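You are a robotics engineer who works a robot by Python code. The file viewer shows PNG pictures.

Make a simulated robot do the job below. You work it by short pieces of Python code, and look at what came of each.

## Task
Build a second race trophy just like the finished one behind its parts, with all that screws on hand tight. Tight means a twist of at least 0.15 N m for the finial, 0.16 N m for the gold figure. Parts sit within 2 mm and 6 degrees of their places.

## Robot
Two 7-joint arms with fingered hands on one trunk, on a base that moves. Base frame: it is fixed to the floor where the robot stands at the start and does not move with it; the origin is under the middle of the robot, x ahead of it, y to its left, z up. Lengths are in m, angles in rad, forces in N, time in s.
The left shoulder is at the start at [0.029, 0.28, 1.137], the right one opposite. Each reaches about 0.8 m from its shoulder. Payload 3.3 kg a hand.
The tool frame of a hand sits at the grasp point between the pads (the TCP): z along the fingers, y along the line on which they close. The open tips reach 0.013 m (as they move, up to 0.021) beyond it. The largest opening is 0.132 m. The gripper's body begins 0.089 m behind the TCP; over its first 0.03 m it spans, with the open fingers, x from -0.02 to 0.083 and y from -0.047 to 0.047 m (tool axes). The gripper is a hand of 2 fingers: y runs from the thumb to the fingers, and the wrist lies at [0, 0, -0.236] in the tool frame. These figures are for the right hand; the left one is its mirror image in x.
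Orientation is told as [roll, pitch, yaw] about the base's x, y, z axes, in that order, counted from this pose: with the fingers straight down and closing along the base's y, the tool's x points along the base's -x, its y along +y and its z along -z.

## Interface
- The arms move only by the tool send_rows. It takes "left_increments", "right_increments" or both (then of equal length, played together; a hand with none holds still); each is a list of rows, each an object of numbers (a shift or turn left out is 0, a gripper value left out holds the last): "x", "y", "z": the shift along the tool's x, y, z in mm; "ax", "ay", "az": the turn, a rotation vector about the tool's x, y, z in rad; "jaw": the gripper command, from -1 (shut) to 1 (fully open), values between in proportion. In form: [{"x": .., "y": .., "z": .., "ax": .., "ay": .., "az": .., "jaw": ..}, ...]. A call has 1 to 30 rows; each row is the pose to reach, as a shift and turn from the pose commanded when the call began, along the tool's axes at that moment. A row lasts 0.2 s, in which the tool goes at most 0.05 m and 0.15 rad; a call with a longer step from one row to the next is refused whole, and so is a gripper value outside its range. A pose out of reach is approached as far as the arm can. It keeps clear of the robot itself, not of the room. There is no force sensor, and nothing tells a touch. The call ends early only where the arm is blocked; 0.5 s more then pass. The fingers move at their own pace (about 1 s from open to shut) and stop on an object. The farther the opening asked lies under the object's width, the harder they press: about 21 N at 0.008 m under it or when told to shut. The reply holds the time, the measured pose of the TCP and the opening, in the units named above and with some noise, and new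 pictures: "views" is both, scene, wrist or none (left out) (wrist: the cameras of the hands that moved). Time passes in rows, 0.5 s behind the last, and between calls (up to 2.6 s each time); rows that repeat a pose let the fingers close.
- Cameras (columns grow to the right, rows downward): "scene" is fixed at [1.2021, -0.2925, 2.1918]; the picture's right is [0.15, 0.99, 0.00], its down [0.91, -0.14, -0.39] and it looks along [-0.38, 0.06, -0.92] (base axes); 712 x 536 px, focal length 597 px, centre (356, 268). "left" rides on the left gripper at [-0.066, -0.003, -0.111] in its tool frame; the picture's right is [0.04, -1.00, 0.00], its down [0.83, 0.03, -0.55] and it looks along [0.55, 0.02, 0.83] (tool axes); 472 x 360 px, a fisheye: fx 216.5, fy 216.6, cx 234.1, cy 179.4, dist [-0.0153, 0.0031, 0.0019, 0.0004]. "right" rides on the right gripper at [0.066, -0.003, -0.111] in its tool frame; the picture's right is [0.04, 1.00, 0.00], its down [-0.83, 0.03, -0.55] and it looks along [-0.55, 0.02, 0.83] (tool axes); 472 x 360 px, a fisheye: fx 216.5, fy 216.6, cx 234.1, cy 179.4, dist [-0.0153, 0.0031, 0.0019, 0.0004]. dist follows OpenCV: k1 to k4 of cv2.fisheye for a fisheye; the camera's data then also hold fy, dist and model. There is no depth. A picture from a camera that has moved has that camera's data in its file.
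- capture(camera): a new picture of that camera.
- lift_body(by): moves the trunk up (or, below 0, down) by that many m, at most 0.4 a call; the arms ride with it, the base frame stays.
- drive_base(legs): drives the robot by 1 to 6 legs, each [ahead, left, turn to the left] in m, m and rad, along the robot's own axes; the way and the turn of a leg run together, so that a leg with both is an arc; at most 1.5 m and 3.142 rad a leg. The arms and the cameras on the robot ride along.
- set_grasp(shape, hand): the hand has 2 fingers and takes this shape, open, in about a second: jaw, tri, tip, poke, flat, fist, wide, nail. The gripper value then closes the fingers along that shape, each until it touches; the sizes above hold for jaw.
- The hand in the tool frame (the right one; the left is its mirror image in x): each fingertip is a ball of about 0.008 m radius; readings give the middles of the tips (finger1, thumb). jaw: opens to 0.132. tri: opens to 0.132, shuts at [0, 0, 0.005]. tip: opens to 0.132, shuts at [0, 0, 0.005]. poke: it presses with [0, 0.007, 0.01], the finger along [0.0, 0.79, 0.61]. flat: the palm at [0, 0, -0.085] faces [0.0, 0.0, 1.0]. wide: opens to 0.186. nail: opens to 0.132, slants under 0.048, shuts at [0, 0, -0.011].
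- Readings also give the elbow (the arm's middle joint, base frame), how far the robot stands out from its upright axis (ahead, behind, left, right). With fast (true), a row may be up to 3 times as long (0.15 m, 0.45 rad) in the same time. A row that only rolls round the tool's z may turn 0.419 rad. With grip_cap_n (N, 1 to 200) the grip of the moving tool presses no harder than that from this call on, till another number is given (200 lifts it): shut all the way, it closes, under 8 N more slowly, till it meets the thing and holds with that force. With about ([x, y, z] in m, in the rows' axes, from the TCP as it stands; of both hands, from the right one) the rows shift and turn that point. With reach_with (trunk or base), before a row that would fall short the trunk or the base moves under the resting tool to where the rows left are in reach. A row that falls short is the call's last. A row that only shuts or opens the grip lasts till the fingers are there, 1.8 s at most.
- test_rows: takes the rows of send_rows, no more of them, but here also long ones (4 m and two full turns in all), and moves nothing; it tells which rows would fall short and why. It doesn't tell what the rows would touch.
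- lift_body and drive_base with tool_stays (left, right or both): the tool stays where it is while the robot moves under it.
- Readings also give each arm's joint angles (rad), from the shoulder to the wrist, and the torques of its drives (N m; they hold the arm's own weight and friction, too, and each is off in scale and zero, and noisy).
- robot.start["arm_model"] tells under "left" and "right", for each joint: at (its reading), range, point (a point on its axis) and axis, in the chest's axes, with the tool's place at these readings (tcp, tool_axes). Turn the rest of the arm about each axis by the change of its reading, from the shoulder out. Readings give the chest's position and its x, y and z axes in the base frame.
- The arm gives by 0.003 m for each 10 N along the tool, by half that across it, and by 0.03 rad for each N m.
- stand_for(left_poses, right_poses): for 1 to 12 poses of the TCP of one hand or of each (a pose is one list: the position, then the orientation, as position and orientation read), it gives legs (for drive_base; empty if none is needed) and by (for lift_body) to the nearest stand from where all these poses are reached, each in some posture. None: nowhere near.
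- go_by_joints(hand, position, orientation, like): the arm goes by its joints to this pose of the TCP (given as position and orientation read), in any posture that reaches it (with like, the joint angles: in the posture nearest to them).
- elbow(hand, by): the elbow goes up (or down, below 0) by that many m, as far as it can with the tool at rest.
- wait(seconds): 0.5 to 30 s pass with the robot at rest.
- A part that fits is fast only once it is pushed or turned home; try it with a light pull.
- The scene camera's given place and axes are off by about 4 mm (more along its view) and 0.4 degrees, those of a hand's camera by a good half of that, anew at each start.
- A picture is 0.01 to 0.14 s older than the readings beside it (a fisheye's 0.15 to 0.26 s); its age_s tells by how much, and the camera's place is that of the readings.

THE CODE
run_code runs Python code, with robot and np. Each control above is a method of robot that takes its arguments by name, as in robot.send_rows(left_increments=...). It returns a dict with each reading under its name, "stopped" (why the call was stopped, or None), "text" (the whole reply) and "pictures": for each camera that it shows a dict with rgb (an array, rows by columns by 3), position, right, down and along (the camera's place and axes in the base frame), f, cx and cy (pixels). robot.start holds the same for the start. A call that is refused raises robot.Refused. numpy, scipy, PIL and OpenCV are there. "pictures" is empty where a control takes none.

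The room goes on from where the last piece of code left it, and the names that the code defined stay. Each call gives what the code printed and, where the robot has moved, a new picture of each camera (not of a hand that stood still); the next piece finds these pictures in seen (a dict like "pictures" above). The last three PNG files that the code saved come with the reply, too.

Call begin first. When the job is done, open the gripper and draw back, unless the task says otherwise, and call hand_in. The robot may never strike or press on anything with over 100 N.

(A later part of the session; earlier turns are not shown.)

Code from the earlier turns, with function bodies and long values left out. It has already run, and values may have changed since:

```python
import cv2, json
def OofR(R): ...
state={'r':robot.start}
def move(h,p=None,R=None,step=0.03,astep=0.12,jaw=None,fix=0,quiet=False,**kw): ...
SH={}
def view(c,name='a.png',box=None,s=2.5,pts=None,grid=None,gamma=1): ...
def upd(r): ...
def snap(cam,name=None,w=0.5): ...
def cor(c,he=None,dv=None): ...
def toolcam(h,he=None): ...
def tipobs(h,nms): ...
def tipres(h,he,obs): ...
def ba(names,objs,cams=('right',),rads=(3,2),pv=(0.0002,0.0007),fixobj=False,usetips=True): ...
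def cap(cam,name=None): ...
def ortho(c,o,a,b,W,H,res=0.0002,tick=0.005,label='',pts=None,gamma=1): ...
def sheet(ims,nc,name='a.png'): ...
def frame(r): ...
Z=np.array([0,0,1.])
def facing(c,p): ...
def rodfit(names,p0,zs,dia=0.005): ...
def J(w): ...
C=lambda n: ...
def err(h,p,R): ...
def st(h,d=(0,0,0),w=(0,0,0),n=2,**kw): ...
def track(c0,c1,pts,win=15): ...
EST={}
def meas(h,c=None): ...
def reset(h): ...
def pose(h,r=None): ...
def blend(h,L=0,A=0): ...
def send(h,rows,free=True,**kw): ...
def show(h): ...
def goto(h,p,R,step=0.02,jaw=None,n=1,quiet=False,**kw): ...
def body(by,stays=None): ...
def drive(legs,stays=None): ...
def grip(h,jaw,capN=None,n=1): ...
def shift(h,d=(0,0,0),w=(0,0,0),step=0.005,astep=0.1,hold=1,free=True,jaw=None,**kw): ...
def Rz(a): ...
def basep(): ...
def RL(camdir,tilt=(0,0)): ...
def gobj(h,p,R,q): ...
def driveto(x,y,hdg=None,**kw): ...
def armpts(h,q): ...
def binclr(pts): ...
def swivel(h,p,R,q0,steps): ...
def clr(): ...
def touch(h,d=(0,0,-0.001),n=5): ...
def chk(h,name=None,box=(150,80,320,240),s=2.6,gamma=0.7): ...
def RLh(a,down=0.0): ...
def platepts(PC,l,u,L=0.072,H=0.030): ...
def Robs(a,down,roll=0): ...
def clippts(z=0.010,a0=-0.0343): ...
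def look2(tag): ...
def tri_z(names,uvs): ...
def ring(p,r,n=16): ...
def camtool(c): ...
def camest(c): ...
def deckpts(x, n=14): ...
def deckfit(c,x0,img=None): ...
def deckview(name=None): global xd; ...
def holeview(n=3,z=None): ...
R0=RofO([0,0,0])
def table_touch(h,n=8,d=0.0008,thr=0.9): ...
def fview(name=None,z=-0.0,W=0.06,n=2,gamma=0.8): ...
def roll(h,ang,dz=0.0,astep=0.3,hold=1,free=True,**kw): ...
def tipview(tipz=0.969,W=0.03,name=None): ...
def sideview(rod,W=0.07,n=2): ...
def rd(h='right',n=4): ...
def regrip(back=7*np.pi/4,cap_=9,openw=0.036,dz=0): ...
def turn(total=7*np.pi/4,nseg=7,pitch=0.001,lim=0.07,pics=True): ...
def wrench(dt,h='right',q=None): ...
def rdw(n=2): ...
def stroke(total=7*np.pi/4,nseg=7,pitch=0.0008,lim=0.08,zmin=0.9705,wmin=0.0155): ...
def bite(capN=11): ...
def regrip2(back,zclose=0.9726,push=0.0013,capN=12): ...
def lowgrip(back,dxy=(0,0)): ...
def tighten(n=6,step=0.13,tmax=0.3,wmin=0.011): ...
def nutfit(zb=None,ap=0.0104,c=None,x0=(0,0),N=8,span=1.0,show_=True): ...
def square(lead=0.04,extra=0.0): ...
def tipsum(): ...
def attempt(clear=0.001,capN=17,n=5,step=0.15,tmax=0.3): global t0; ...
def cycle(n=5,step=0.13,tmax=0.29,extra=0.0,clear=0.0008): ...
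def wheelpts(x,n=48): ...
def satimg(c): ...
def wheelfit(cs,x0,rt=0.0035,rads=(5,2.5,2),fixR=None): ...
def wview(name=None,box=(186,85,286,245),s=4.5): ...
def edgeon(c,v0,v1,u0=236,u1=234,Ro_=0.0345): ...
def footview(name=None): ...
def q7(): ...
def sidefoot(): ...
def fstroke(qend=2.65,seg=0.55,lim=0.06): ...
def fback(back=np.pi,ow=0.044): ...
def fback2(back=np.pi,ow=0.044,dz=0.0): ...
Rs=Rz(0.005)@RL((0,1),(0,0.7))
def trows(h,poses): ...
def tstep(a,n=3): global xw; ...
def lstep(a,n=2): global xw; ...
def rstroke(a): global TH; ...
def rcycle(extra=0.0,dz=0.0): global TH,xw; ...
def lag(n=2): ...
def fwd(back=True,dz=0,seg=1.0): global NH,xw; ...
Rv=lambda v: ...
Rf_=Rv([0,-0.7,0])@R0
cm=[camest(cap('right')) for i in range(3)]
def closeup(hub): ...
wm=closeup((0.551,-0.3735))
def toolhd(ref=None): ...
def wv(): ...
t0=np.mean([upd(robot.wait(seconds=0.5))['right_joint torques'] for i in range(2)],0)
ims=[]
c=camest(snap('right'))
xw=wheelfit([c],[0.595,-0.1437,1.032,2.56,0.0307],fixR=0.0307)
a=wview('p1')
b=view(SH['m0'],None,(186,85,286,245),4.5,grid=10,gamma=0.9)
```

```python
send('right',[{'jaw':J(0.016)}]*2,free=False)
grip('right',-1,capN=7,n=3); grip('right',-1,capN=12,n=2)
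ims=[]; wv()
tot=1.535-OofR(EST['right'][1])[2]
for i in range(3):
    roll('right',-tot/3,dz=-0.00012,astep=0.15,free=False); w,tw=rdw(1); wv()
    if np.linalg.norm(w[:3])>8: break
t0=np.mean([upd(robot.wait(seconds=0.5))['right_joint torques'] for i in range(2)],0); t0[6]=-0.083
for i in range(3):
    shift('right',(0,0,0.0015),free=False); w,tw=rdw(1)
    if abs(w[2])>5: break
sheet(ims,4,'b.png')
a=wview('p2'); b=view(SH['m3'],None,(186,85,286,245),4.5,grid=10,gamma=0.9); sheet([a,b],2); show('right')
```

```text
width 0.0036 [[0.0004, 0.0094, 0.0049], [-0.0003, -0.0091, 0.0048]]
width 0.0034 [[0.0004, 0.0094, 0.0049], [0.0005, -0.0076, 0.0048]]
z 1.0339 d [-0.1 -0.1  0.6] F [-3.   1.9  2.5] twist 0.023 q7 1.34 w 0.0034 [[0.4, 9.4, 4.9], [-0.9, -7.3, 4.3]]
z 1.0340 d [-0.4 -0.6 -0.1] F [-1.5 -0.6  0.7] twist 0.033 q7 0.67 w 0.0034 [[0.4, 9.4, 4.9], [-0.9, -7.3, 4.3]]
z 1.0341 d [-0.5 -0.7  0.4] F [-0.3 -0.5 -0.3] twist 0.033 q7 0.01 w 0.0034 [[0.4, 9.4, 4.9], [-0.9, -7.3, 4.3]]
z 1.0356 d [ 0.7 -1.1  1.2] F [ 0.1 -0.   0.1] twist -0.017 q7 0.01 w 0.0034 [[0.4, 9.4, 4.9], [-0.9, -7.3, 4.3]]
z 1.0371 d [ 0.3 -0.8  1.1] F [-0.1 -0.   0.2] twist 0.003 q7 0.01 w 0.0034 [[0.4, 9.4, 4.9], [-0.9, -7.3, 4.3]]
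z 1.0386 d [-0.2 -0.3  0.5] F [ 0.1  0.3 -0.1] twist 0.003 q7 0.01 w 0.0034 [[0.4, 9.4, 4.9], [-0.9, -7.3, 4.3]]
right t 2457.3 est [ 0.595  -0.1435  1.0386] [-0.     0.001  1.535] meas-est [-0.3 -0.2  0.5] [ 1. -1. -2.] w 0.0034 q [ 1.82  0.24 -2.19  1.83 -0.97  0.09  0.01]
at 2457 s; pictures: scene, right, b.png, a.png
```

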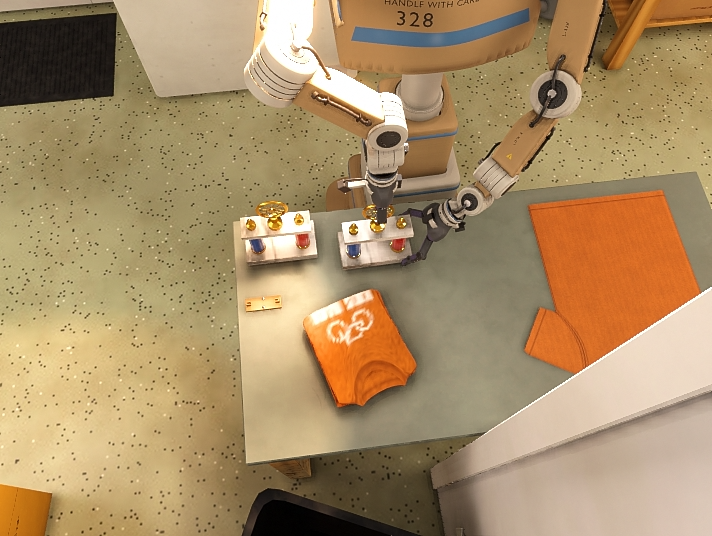

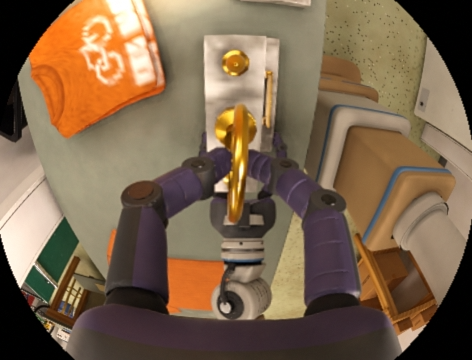

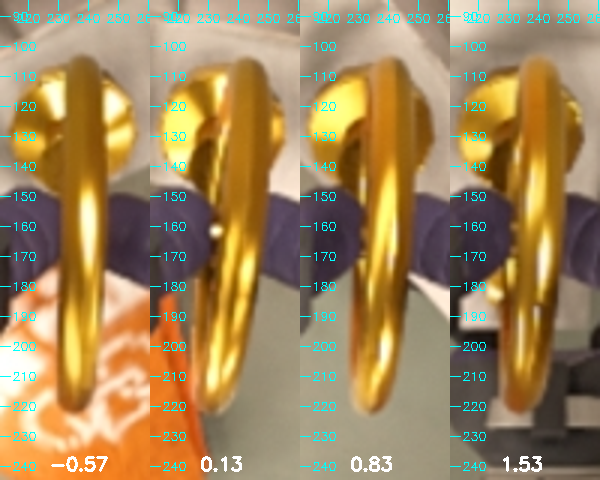

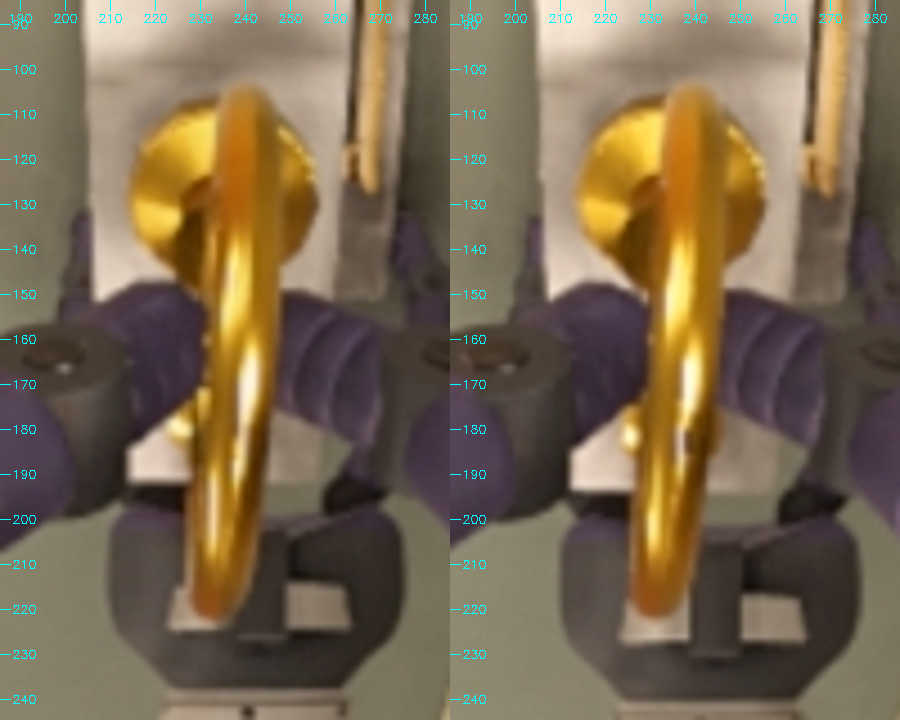

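```python
shift('right',(0,0,-0.003),step=0.001,free=False); rdw(1)
for i in range(6):
    shift('right',(0,0,-0.001),free=False); w,tw=rdw(1)
    if w[2]<-2.0: break
ims=[]; wv()
for i in range(6):
    roll('right',0.45,dz=0.00003,astep=0.15,free=False); w,tw=rdw(1); wv()
    if np.linalg.norm(w[:3])>8 or tw>0.1: break
w0,_=rdw(2)
shift('right',(0,0,0.0025),step=0.001,free=False); w,tw=rdw(2)
shift('right',(0,0,-0.0013),step=0.001,free=False); rdw(1)
if w[2]>3.5:
    send('right',[{'jaw':J(0.03)}]*2,free=False); send('right',[{'jaw':J(0.09)}]*3,free=False)
wv(); sheet(ims,8); show('right')
```

```text
z 1.0356 d [-0.5 -0.2  0.9] F [ 0.1 -0.1  0.4] twist -0.027 q7 0.01 w 0.0034 [[0.4, 9.4, 4.9], [-0.9, -7.3, 4.3]]
z 1.0346 d [0.5 0.3 1.1] F [-0.1 -0.1  0.6] twist 0.003 q7 0.01 w 0.0034 [[0.4, 9.4, 4.9], [-0.9, -7.3, 4.3]]
z 1.0336 d [ 0.7 -0.4  0.2] F [-3.  -0.9  0.9] twist 0.003 q7 0.01 w 0.002 [[-0.8, 8.6, 5.1], [0.7, -9.7, 4.6]]
z 1.0326 d [ 0.7 -0.3  1.1] F [-2.2 -0.9 -0.6] twist -0.007 q7 0.01 w 0.002 [[-0.8, 8.6, 5.1], [0.7, -9.7, 4.6]]
z 1.0316 d [ 0.8 -0.3  1.8] F [-2.1 -0.7 -2.5] twist 0.003 q7 0.01 w 0.0022 [[-0.8, 8.6, 5.1], [0.1, -8.2, 5.5]]
z 1.0316 d [ 0.8 -0.6  1.3] F [-1.7  1.2 -3. ] twist 0.033 q7 0.42 w 0.0022 [[-0.8, 8.6, 5.1], [0.1, -8.2, 5.5]]
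z 1.0316 d [ 0.5 -0.7  2.1] F [-2.3  0.4 -2.3] twist 0.033 q7 0.86 w 0.0025 [[-0.8, 8.6, 5.1], [0.2, -8.4, 4.2]]
z 1.0315 d [-0.  -0.3  1.6] F [-1.9  1.7 -2.2] twist 0.033 q7 1.29 w 0.0027 [[-0.3, 10.8, 5.6], [0.2, -8.4, 4.2]]
z 1.0315 d [ 0.5 -0.5  2. ] F [ 0.8  1.4 -0.4] twist 0.013 q7 1.72 w 0.0027 [[-0.3, 10.8, 5.6], [0.2, -8.4, 4.2]]
z 1.0315 d [ 0.1 -0.3  1.3] F [ 1.3 -0.7 -0.1] twist 0.023 q7 2.14 w 0.0028 [[-0.3, 10.8, 5.6], [0.2, -8.4, 4.2]]
z 1.0314 d [ 0.2 -0.6  1.7] F [ 0.5 -0.7  0.4] twist 0.013 q7 2.61 w 0.0028 [[-0.3, 10.8, 5.6], [0.6, -8.8, 5.3]]
z 1.0314 d [ 0.2 -0.6  1.7] F [ 0.9 -1.1  0.3] twist 0.038 q7 2.60 w 0.0028 [[-0.3, 10.8, 5.6], [0.6, -8.8, 5.3]]
z 1.0339 d [-0.4 -0.2 -0.3] F [1.  1.1 5.5] twist 0.033 q7 2.61 w 0.003 [[0.3, 8.8, 4.4], [0.4, -9.5, 4.8]]
z 1.0326 d [-0.4 -0.2  0.6] F [1.4 0.4 1.7] twist 0.033 q7 2.60 w 0.0031 [[0.3, 8.8, 4.4], [0.4, -9.5, 4.8]]
right t 2482.7 est [ 0.595  -0.1435  1.0326] [-0.    -0.001 -1.165] meas-est [ 0.2 -0.5  0.4] [3. 2. 0.] w 0.0881 q [ 1.62  0.32 -1.92  1.78 -1.24 -0.02  2.61]
at 2483 s; pictures: scene, right, a.png
```

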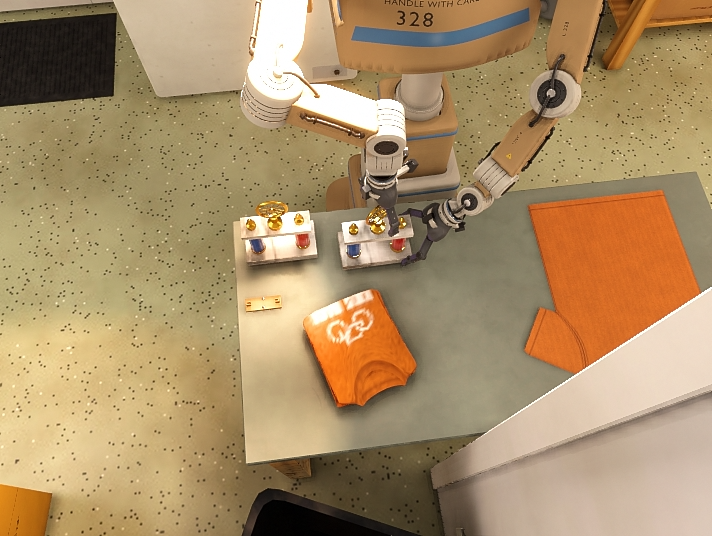

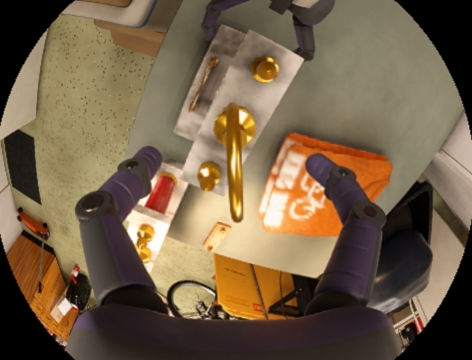

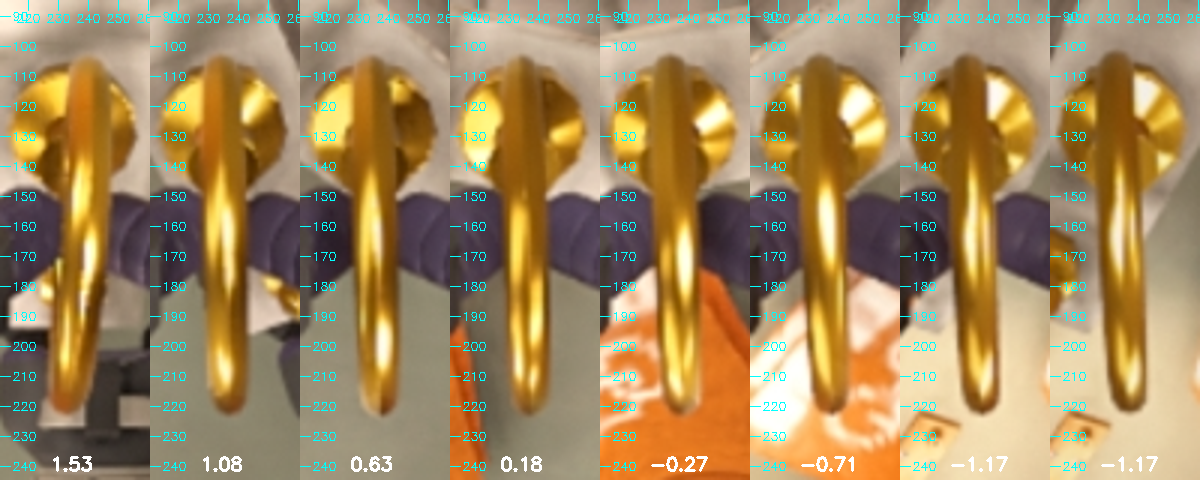

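```python
roll('right',-2.296,dz=-0.001,astep=0.3,free=False)
t0=np.mean([upd(robot.wait(seconds=0.5))['right_joint torques'] for i in range(3)],0); t0[6]=-0.083
send('right',[{'jaw':J(0.044)}]*3,free=False)
c=camest(snap('right')); xw=wheelfit([c],[0.595,-0.1437,1.031,-1.08,0.0307],fixR=0.0307)
def toolhd(ref=None):
    yv=EST['right'][1][:,1]; h=np.arctan2(yv[1],yv[0]); ref=0.0 if ref is None else ref
    return (h-ref+np.pi/2)%np.pi-np.pi/2+ref
ims=[]; NH=0
ok=fwd(False,seg=0.8)
for k in range(3):
    if ok: ok=fwd(seg=1.15)
sheet(ims,4)
```

```text
wheel [ 0.5949 -0.1437  1.0303 -1.0731  0.0307] [36] 0.19
z 1.0336 d [-0.3 -0.5  0.2] F [-1.8  0.5  1.3] twist 0.043 q7 1.16 w 0.0447 [[-0.1, 30.0, 4.9], [-0.1, -30.3, 4.0]]
z 1.0336 d [0.3 0.7 1.1] F [-0.8  0.3  1.9] twist 0.023 q7 1.93 w 0.0438 [[-0.1, 30.0, 4.9], [0.5, -31.0, 5.3]]
z 1.0336 d [-0.  -0.6  1.2] F [-1.4  0.2  2. ] twist 0.023 q7 2.63 w 0.0442 [[-0.1, 30.0, 4.9], [-0.7, -31.1, 4.7]]
wheel [ 0.5945 -0.1423  1.0309  0.0064  0.0307] [32] 0.2
half turns 1 True
z 1.0336 d [-0.9 -1.3 -0.3] F [-1.5 -0.4  1.2] twist 0.003 q7 0.44 w 0.0436 [[0.5, 29.8, 5.0], [0.3, -30.5, 3.5]]
z 1.0336 d [ 0.7 -0.2  0.3] F [-0.1  0.3  1.8] twist 0.003 q7 1.54 w 0.0437 [[0.5, 29.8, 5.0], [-0.4, -30.3, 5.7]]
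z 1.0336 d [ 0.1 -0.4  1.2] F [-1.5  0.5  1.7] twist 0.003 q7 2.65 w 0.0435 [[-0.3, 31.5, 5.2], [0.5, -31.7, 5.4]]
wheel [ 0.5945 -0.142   1.0307 -0.0432  0.0307] [32] 0.29
half turns 2 True
z 1.0336 d [ 0.2 -0.3  0.3] F [-0.8  0.7  0.3] twist 0.003 q7 0.47 w 0.0433 [[-0.3, 30.5, 5.8], [0.6, -30.3, 5.0]]
z 1.0336 d [-0.1  0.8  1.2] F [-0.9  0.8  2.2] twist 0.003 q7 1.56 w 0.0436 [[-0.2, 27.9, 4.7], [0.4, -29.9, 4.3]]
z 1.0336 d [0.1 0.3 0. ] F [-0.9 -0.1  1.9] twist 0.013 q7 2.64 w 0.0441 [[-0.1, 29.6, 5.0], [0.4, -29.9, 4.3]]
wheel [ 0.5949 -0.142   1.0303 -0.0191  0.0307] [32] 0.2
half turns 3 True
z 1.0336 d [0.1 0.  1.1] F [-1.5 -0.4  1.5] twist 0.003 q7 0.46 w 0.0448 [[1.1, 30.1, 5.3], [-0.2, -30.5, 3.3]]
z 1.0336 d [0.5 0.3 0.9] F [-0.7  0.8  1.5] twist 0.003 q7 1.55 w 0.0437 [[1.1, 30.1, 5.3], [0.0, -31.5, 4.8]]
z 1.0336 d [ 0.8 -0.3  0.4] F [-1.6  1.1  0.6] twist 0.043 q7 2.65 w 0.0441 [[1.1, 30.1, 5.3], [0.0, -31.1, 4.7]]
wheel [ 0.594  -0.1428  1.0289 -0.0155  0.0307] [31] 0.28
half turns 4 True
at 2539 s; pictures: scene, right, a.png
```

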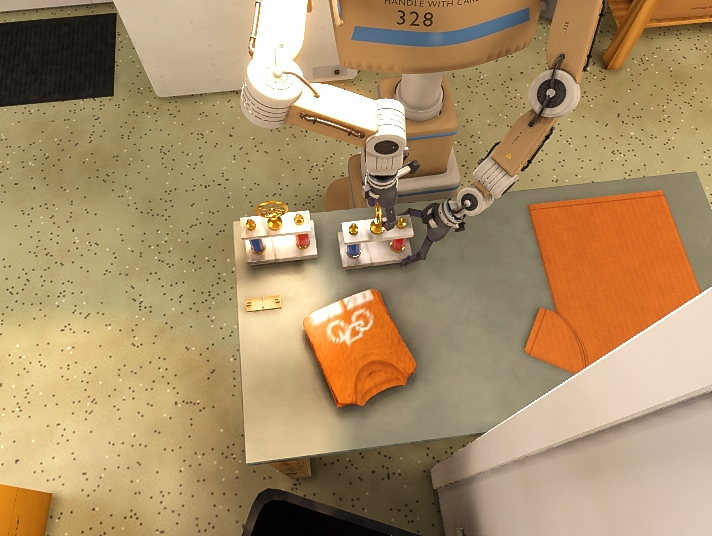

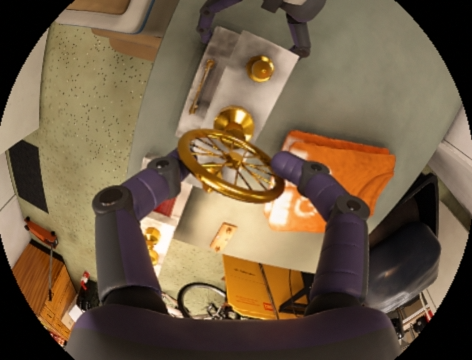

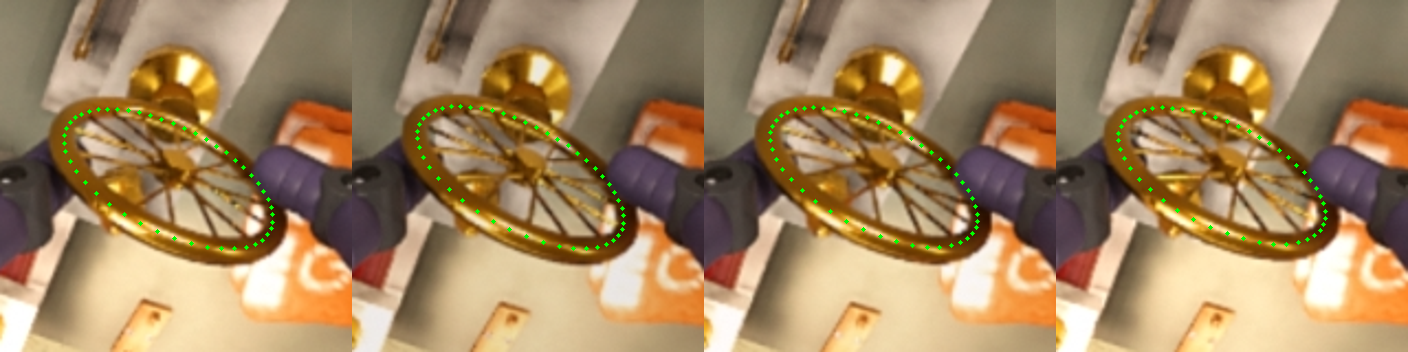

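```python
ims=[]
for k in range(3):
    ok=fwd(dz=0.0015 if k==0 else 0,seg=1.15 if k<2 else 0.5)
    if not ok: break
if ok:
    fback2()
    def toolhd(ref=None):
        yv=EST['right'][1][:,1]; h=np.arctan2(yv[1],yv[0]); ref=xw[3]+0.36 if ref is None else ref
        return (h-ref+np.pi/2)%np.pi-np.pi/2+ref
    LOG=[]
    for a in (0.6,0.3,0.2,0.19,0.12,0.12):
        c=tstep(a,n=3)
        if LOG[-1][2]>0.17: break
    ims.append(view(cor(c),None,(156,85,316,245),2.2,pts=list(wheelpts(xw)[0])))
sheet(ims,4)
```

```text
z 1.0321 d [ 0.2 -0.9  1.1] F [-1.5 -0.3  1.6] twist 0.033 q7 0.46 w 0.0447 [[0.5, 30.3, 5.6], [0.8, -30.4, 4.6]]
z 1.0321 d [-0.5 -0.7  0.7] F [-2.   0.2  2.1] twist 0.023 q7 1.57 w 0.0437 [[0.5, 30.3, 5.6], [-0.1, -30.0, 4.6]]
z 1.0321 d [0.5 0.2 0.4] F [-1.3  0.5  2.1] twist 0.023 q7 2.63 w 0.0445 [[0.5, 30.3, 5.6], [0.4, -30.4, 5.5]]
wheel [ 0.5943 -0.1424  1.0296 -0.0009  0.0307] [31] 0.13
half turns 5 True
z 1.0321 d [-1.  -1.2  1.2] F [-1.6 -0.4  0.2] twist -0.007 q7 0.45 w 0.0436 [[-0.3, 30.2, 5.0], [0.5, -30.9, 4.6]]
z 1.0321 d [-0.  -0.4  0.9] F [-0.7  0.4  0.7] twist -0.017 q7 1.55 w 0.0441 [[-0.3, 30.2, 5.0], [-0.6, -30.6, 5.2]]
z 1.0321 d [-0.4  0.1 -0.1] F [-1.7  0.7  2.3] twist 0.013 q7 2.65 w 0.0451 [[-0.3, 30.2, 5.0], [0.1, -31.2, 4.0]]
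wheel [ 0.595  -0.1426  1.0288 -0.0116  0.0307] [31] 0.22
half turns 6 True
z 1.0321 d [ 0.  -0.7  1.8] F [ 0.1 -0.4  0.5] twist 0.013 q7 -0.17 w 0.043 [[0.1, 30.5, 5.4], [-0.1, -31.0, 5.2]]
z 1.0321 d [-0.9 -0.7  0.7] F [-1.8  0.3  1. ] twist 0.013 q7 0.31 w 0.044 [[0.1, 30.5, 5.4], [-0.1, -31.0, 5.2]]
z 1.0321 d [-0.  -1.3  1.1] F [-1.7 -0.4  1.4] twist 0.013 q7 0.80 w 0.0435 [[0.1, 30.5, 5.4], [-0.1, -30.8, 4.8]]
z 1.0321 d [ 0.1 -0.2  1.3] F [-1.6  0.5  2.6] twist 0.063 q7 1.26 w 0.042 [[0.1, 25.8, 4.3], [0.4, -28.2, 3.5]]
z 1.0321 d [0.3 0.2 0.1] F [-1.2  0.6  2.5] twist -0.017 q7 1.76 w 0.0437 [[-0.3, 28.7, 5.2], [0.6, -29.9, 3.7]]
z 1.0321 d [0.4 0.3 0.2] F [-1.1  0.3  2. ] twist 0.003 q7 2.25 w 0.0437 [[-0.3, 28.7, 5.2], [0.6, -29.9, 3.7]]
z 1.0321 d [0.7 0.2 0.8] F [-1.  -0.5  1.4] twist 0.013 q7 2.65 w 0.0437 [[-0.3, 28.7, 5.2], [0.6, -29.9, 3.7]]
wheel [ 0.5942 -0.1422  1.028  -0.0335  0.0307] [31] 0.2
half turns 7 True
z 1.0321 d [ 0.5 -0.5  0.5] F [-0.1 -0.7  0.2] twist 0.010 q7 -0.06 w 0.045 [[-0.4, 30.5, 6.0], [-0.5, -30.9, 3.7]]
wheel [ 0.5949 -0.144   1.0288 -0.3695  0.0307] [32] 0.29
   hand -0.001 wheel -0.369 twist 0.010
z 1.0321 d [ 0.3 -0.9 -0. ] F [-0.7 -0.1  0.7] twist 0.013 q7 0.23 w 0.0433 [[0.3, 30.2, 6.1], [0.2, -31.0, 5.0]]
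wheel [ 0.5949 -0.1444  1.0287 -0.6735  0.0307] [32] 0.25
   hand -0.301 wheel -0.674 twist 0.013
z 1.0321 d [ 1.1 -1.1 -0.4] F [-0.8 -0.4  0.7] twist 0.036 q7 0.42 w 0.0455 [[-0.5, 29.7, 4.7], [0.6, -31.4, 5.5]]
wheel [ 0.5944 -0.144   1.0284 -0.871   0.0307] [32] 0.2
   hand -0.501 wheel -0.871 twist 0.036
z 1.0321 d [ 1.2 -1.3  1.2] F [-1.2 -0.3  0.8] twist 0.033 q7 0.60 w 0.0447 [[-0.5, 29.7, 4.7], [-0.7, -29.3, 5.3]]
wheel [ 0.5941 -0.1432  1.0282 -1.0658  0.0307] [30] 0.13
   hand -0.691 wheel -1.066 twist 0.033
z 1.0321 d [ 0.4 -1.7  0.1] F [-2.2 -0.6  0.4] twist 0.030 q7 0.71 w 0.0452 [[-0.5, 29.7, 4.7], [0.4, -31.4, 5.0]]
wheel [ 0.5949 -0.1431  1.0281 -1.1821  0.0307] [31] 0.23
   hand -0.811 wheel -1.182 twist 0.030
z 1.0321 d [-0.1 -0.   1. ] F [-2.4 -0.   2.2] twist 0.096 q7 0.82 w 0.0443 [[-1.1, 29.7, 4.3], [0.4, -31.4, 5.0]]
wheel [ 0.5946 -0.1435  1.0274 -1.2796  0.0307] [29] 0.22
   hand -0.931 wheel -1.280 twist 0.096
at 2614 s; pictures: scene, right, a.png
```

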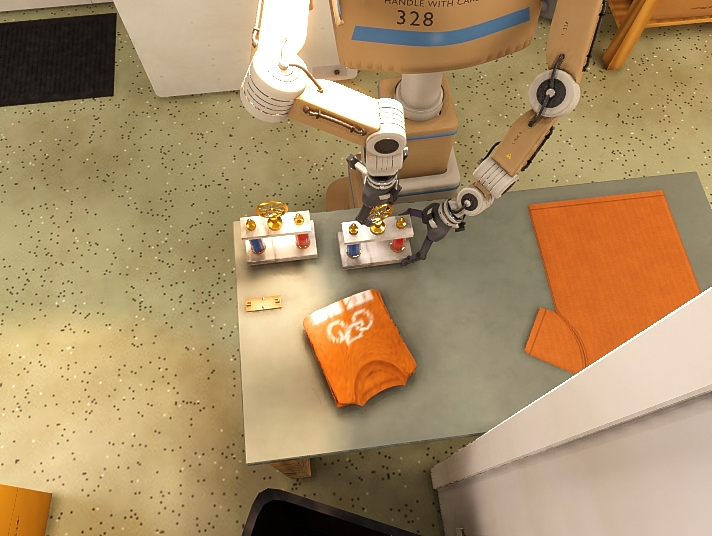

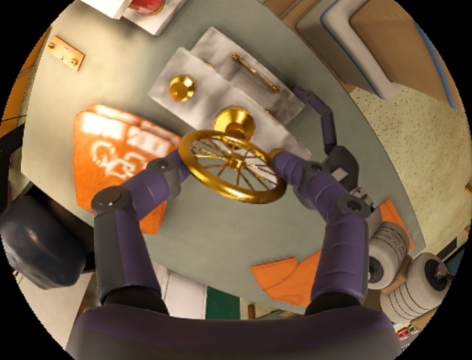

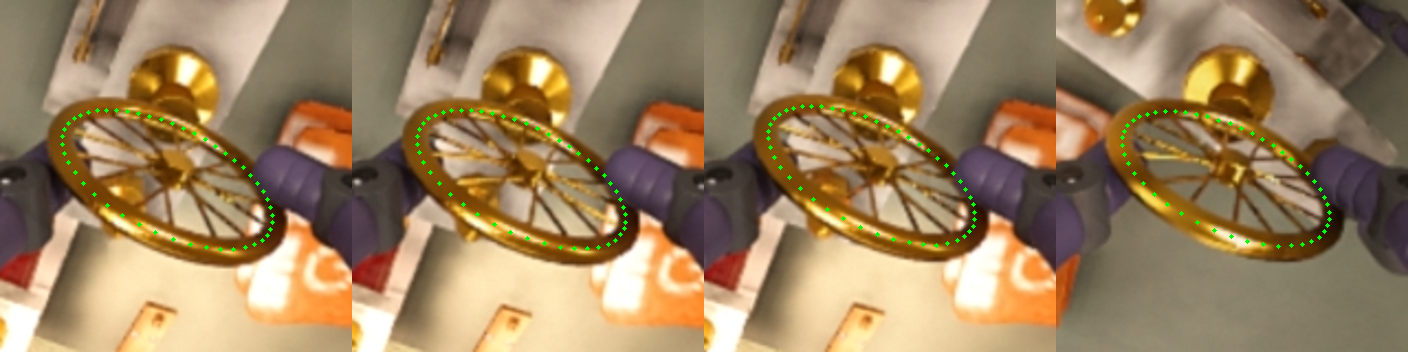

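```python
for a in (0.12,0.10,0.08):
    c=tstep(a,n=4)
    if LOG[-1][2]>0.28: break
roll('right',-0.25,astep=0.1,free=False)
send('right',[{'jaw':J(0.09)}]*3,free=False)
rdw(4)
c=camest(snap('right')); xw=wheelfit([c],xw,fixR=0.0307)
view(cor(c),'a.png',(156,85,316,245),4,pts=list(wheelpts(xw)[0]))
```

```text
z 1.0321 d [-0.3 -0.3  1.2] F [-3.9 -1.   2.4] twist 0.178 q7 0.94 w 0.0437 [[-1.1, 29.7, 4.3], [0.4, -31.4, 5.0]]
wheel [ 0.5944 -0.1432  1.0277 -1.3844  0.0307] [30] 0.2
   hand -1.051 wheel -1.384 twist 0.178
z 1.0321 d [ 0.3  0.1 -0.1] F [-3.7  0.7  0.8] twist 0.240 q7 1.03 w 0.043 [[-1.1, 29.7, 4.3], [-0.9, -30.3, 5.5]]
wheel [ 0.5945 -0.1437  1.0282 -1.4785  0.0307] [29] 0.24
   hand -1.151 wheel -1.479 twist 0.240
z 1.0321 d [ 0.4 -0.6  0.6] F [-3.8  0.6  2.3] twist 0.278 q7 1.11 w 0.0441 [[-1.1, 29.7, 4.3], [0.0, -30.8, 4.8]]
wheel [ 0.5943 -0.1435  1.0281 -1.5552  0.0307] [29] 0.29
   hand -1.231 wheel -1.555 twist 0.278
z 1.0321 d [ 0.2 -0.2  1.1] F [-0.8  0.3  1.4] twist 0.013 q7 0.89 w 0.0862 [[-0.1, 52.3, 5.5], [0.5, -53.1, 4.1]]
wheel [ 0.5943 -0.1432  1.0277 -1.5546  0.0307] [37] 0.29
at 2627 s; pictures: scene, right, a.png
```

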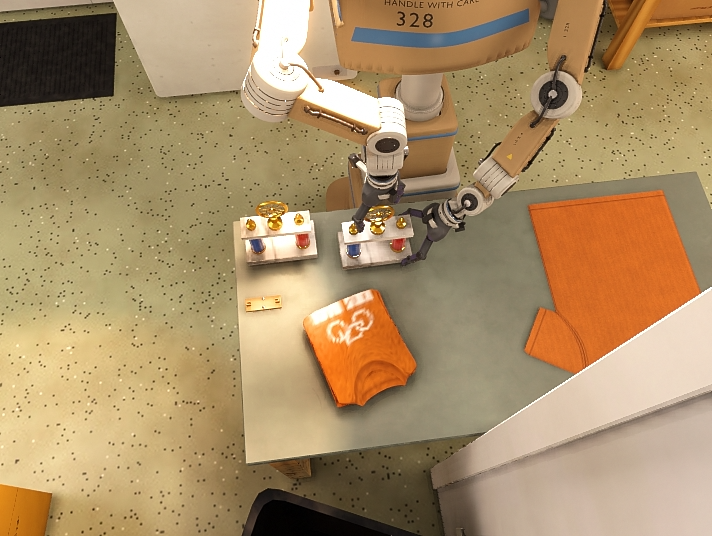

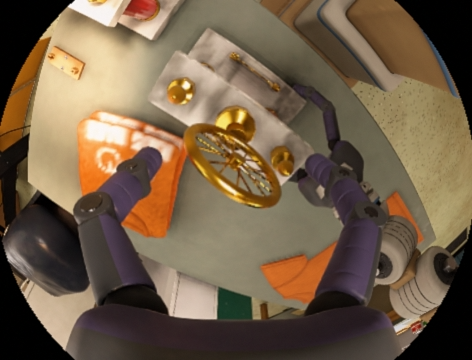

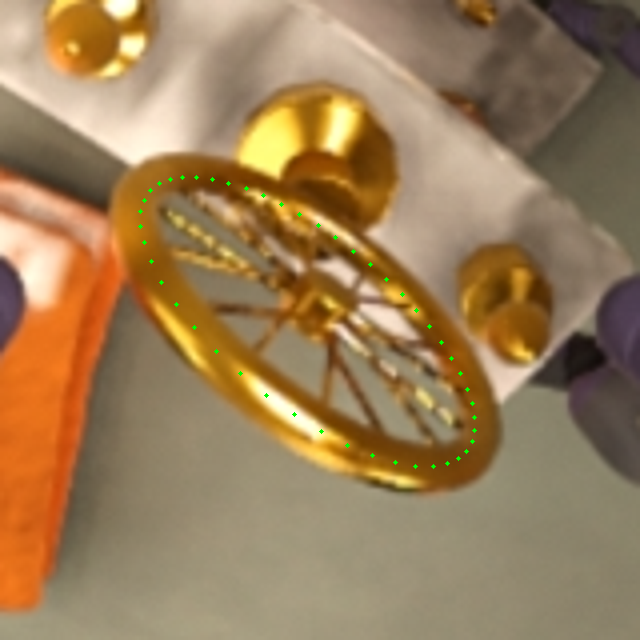

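```python
shift('right',(0,0,0.08),step=0.01)
grip('left',J(0.11),n=2); grip('left',1,n=2)
shift('left',(0,0.045,0.025),step=0.008)
move('left',(0.58,0.06,0.95),Rs,step=0.015,quiet=True)
move('left',(0.56,0.22,1.08),Rs,step=0.025,quiet=True)
shift('right',(0,0,0.05),step=0.02)
move('right',(0.595,-0.15,1.17),R0,step=0.02,jaw=1)
driveto(0.0,0.0,0)
move('right',(0.40,-0.144,1.05),Rf_,step=0.02,quiet=True)
goto('right',(0.47,-0.144,0.93),Rf_,step=0.015)
upd(robot.wait(seconds=0.5)); cn=[camest(cap('right')) for i in range(3)]
move('right',(0.44,-0.144,1.0),Rf_,step=0.02,quiet=True)
wn=closeup((0.595,-0.1438))
a=ortho(cn,(0.595,-0.1438,0.945),(0,-1,0),Z,0.2,0.28,res=0.0003,tick=0.01,label='new'); b=ortho(cm,(0.551,-0.3735,0.945),(0,-1,0),Z,0.2,0.28,res=0.0003,tick=0.01,label='model')
sheet([a,b],2,'a.png')
a=ortho(wn,(0.595,-0.1438,1.015),(0,-1,0),Z,0.085,0.12,res=0.00016,tick=0,label='new'); b=ortho(wm,(0.551,-0.3735,1.015),(0,-1,0),Z,0.085,0.12,res=0.00016,tick=0,label='model')
sheet([a,b],2,'b.png')
```

```text
width 0.1117 [[0.0006, 0.0626, 0.0054], [0.0003, -0.0642, 0.0059]]
width 0.1306 [[0.0003, 0.0736, 0.0041], [0.0004, -0.0745, 0.0051]]
right t 2642.2 est [ 0.5954 -0.1506  1.1699] [ 0.001  0.001 -0.001] meas-est [ 0.4 -0.5 -0.1] [ 4.  4. -4.] w 0.132 q [ 2.05  0.36 -1.93  1.92 -1.24  0.36  1.54]
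base [0.0005, 0.0021, -0.002] chest [0.0045, 0.0022, 1.401]
right t 2649.8 est [ 0.4693 -0.144   0.9294] [-0.002 -0.701  0.001] meas-est [-1.1 -0.  -0.9] [-4. -2. -0.] w 0.132 q [ 1.29  0.19 -2.2   1.54 -0.63 -0.93  1.19]
right t 2655.3 est [ 0.5548 -0.1435  1.0351] [-0.  -0.9  0. ] meas-est [-0.4  0.6  0.2] [-1. -3. -0.] w 0.132 q [ 1.49  0.21 -2.16  1.55 -0.65 -0.94  1.18]
at 2657 s; pictures: scene, right, left, a.png, b.png
```

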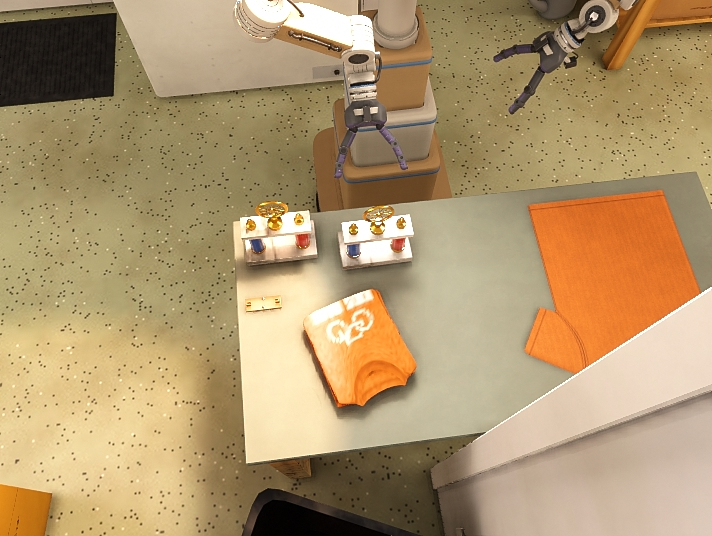

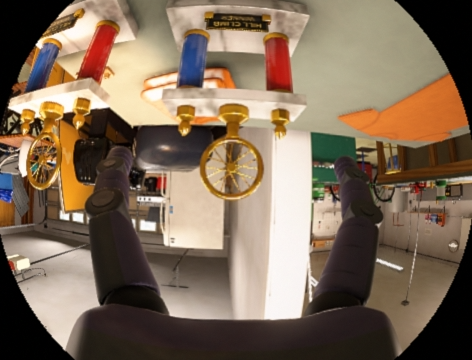

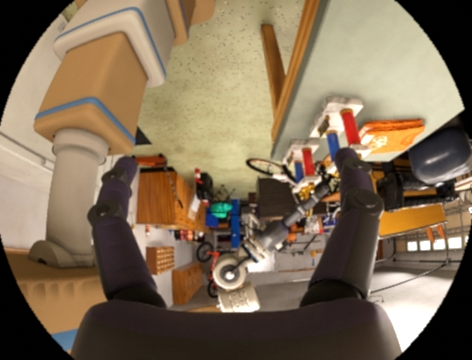

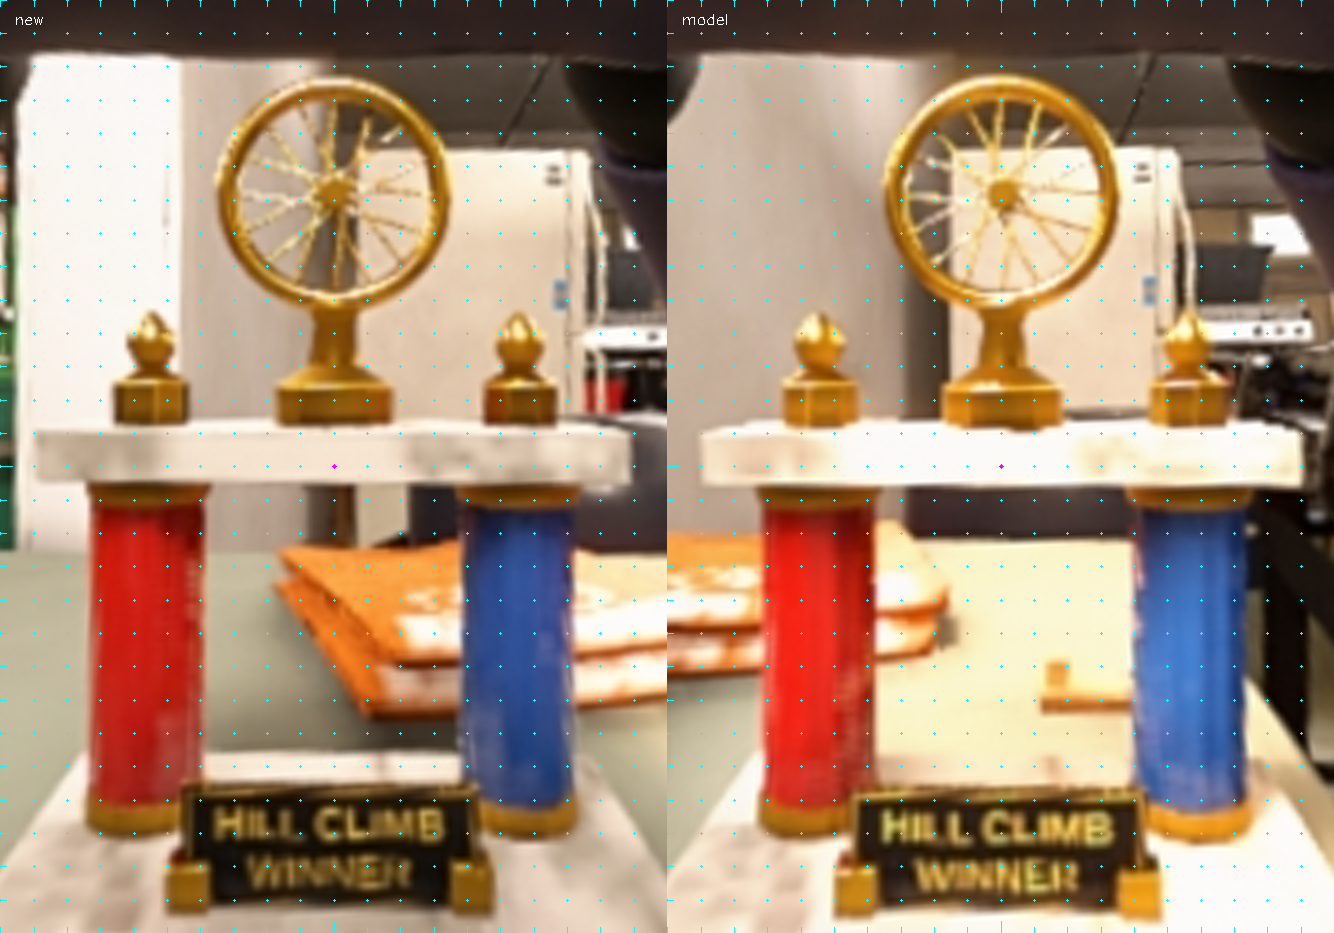

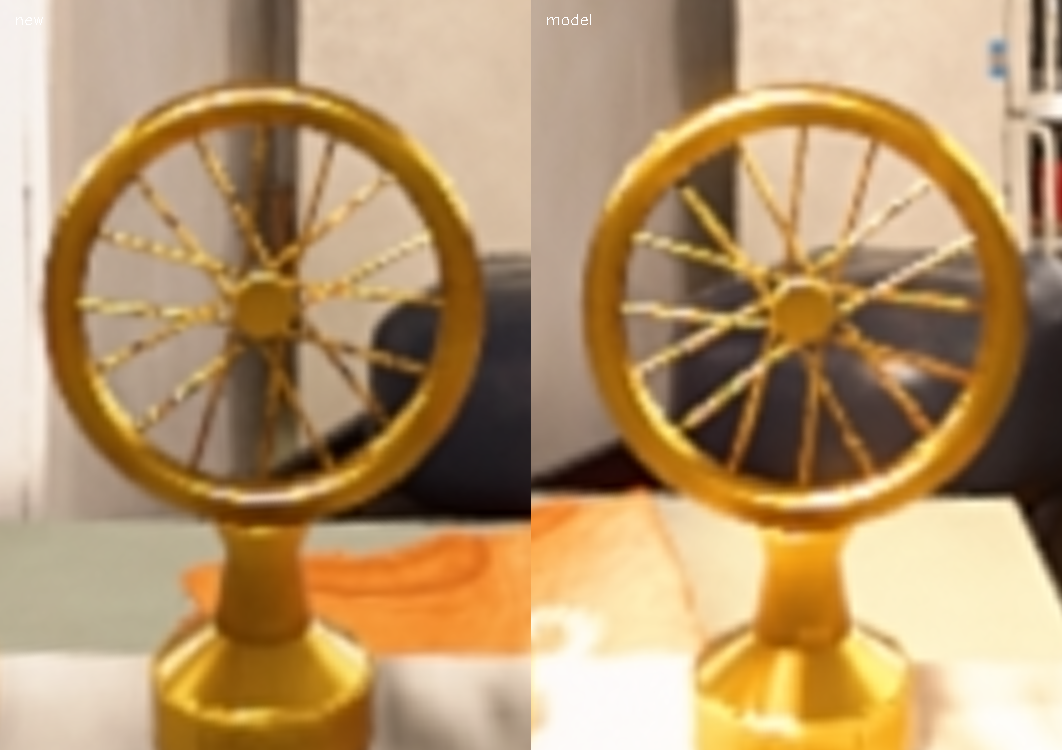

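```python
move('right',(0.40,-0.16,1.12),Rv([0,-0.45,0])@R0,step=0.02,quiet=True)
move('right',(0.33,-0.22,1.17),R0,step=0.02,jaw=1)
upd(robot.wait(seconds=2)); c=cap('scene')
s0_=robot.start['pictures']['scene']
sheet([np.asarray(s0_['rgb'],np.uint8),np.asarray(c['rgb'],np.uint8)],2,'a.png')
sheet([view(s0_,None,(225,185,445,345),3),view(c,None,(225,185,445,345),3)],2,'b.png')
print(state['r']['left_gripper_width'],state['r']['right_gripper_width'])
```

```text
right t 2660.6 est [ 0.3313 -0.2201  1.1694] [0.    0.001 0.   ] meas-est [ 1.  -0.1 -0.5] [2. 3. 2.] w 0.132 q [ 2.12  0.52 -2.    2.12 -1.2   0.33  1.54]
0.1309 0.132
at 2663 s; pictures: scene, right, a.png, b.png
```

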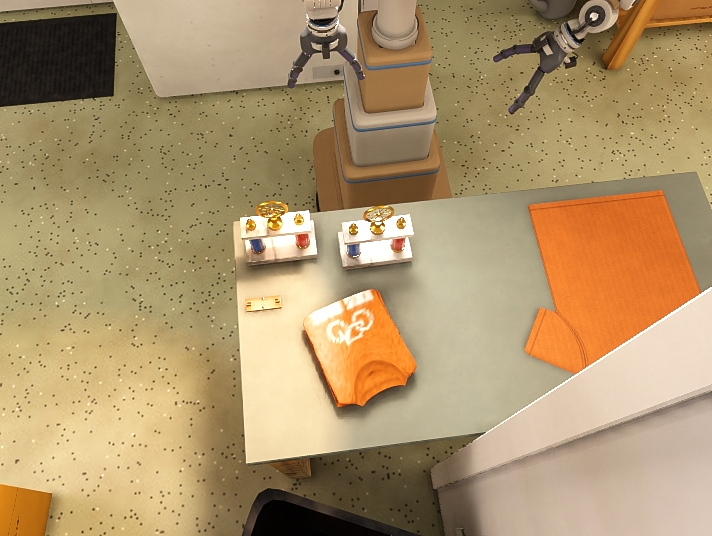

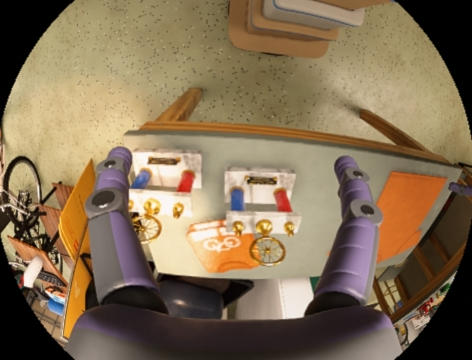

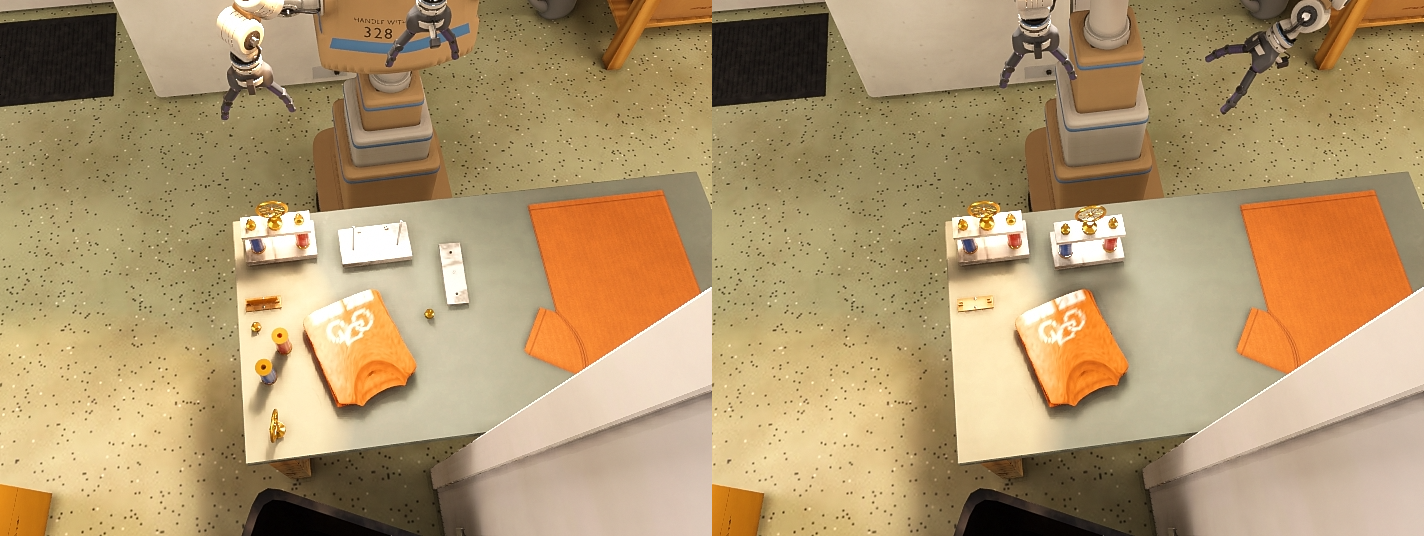

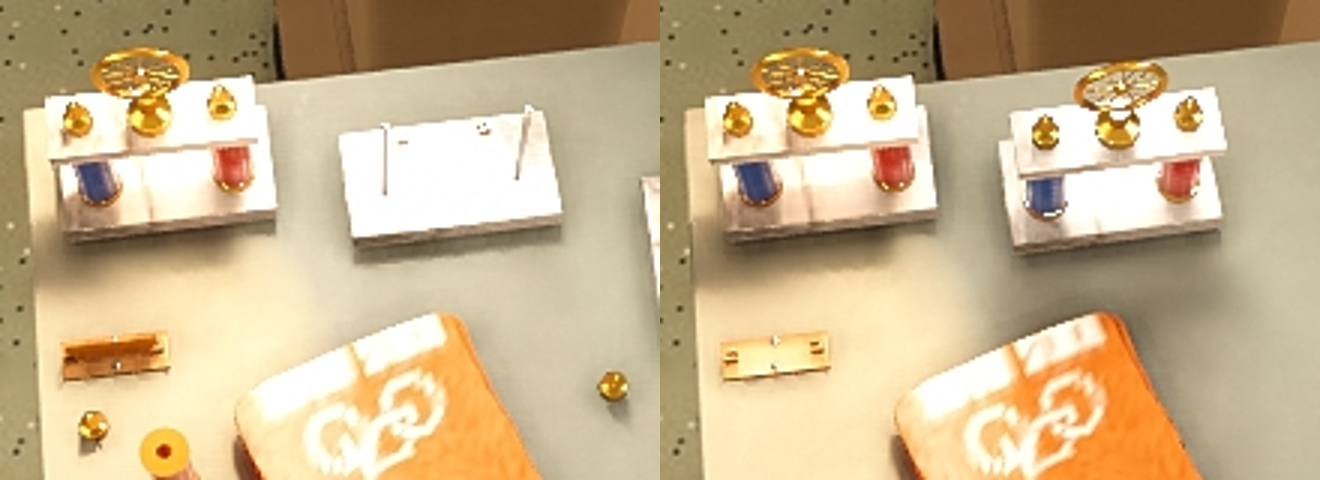

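Request:
hand_in()

```text
Handed in.
```

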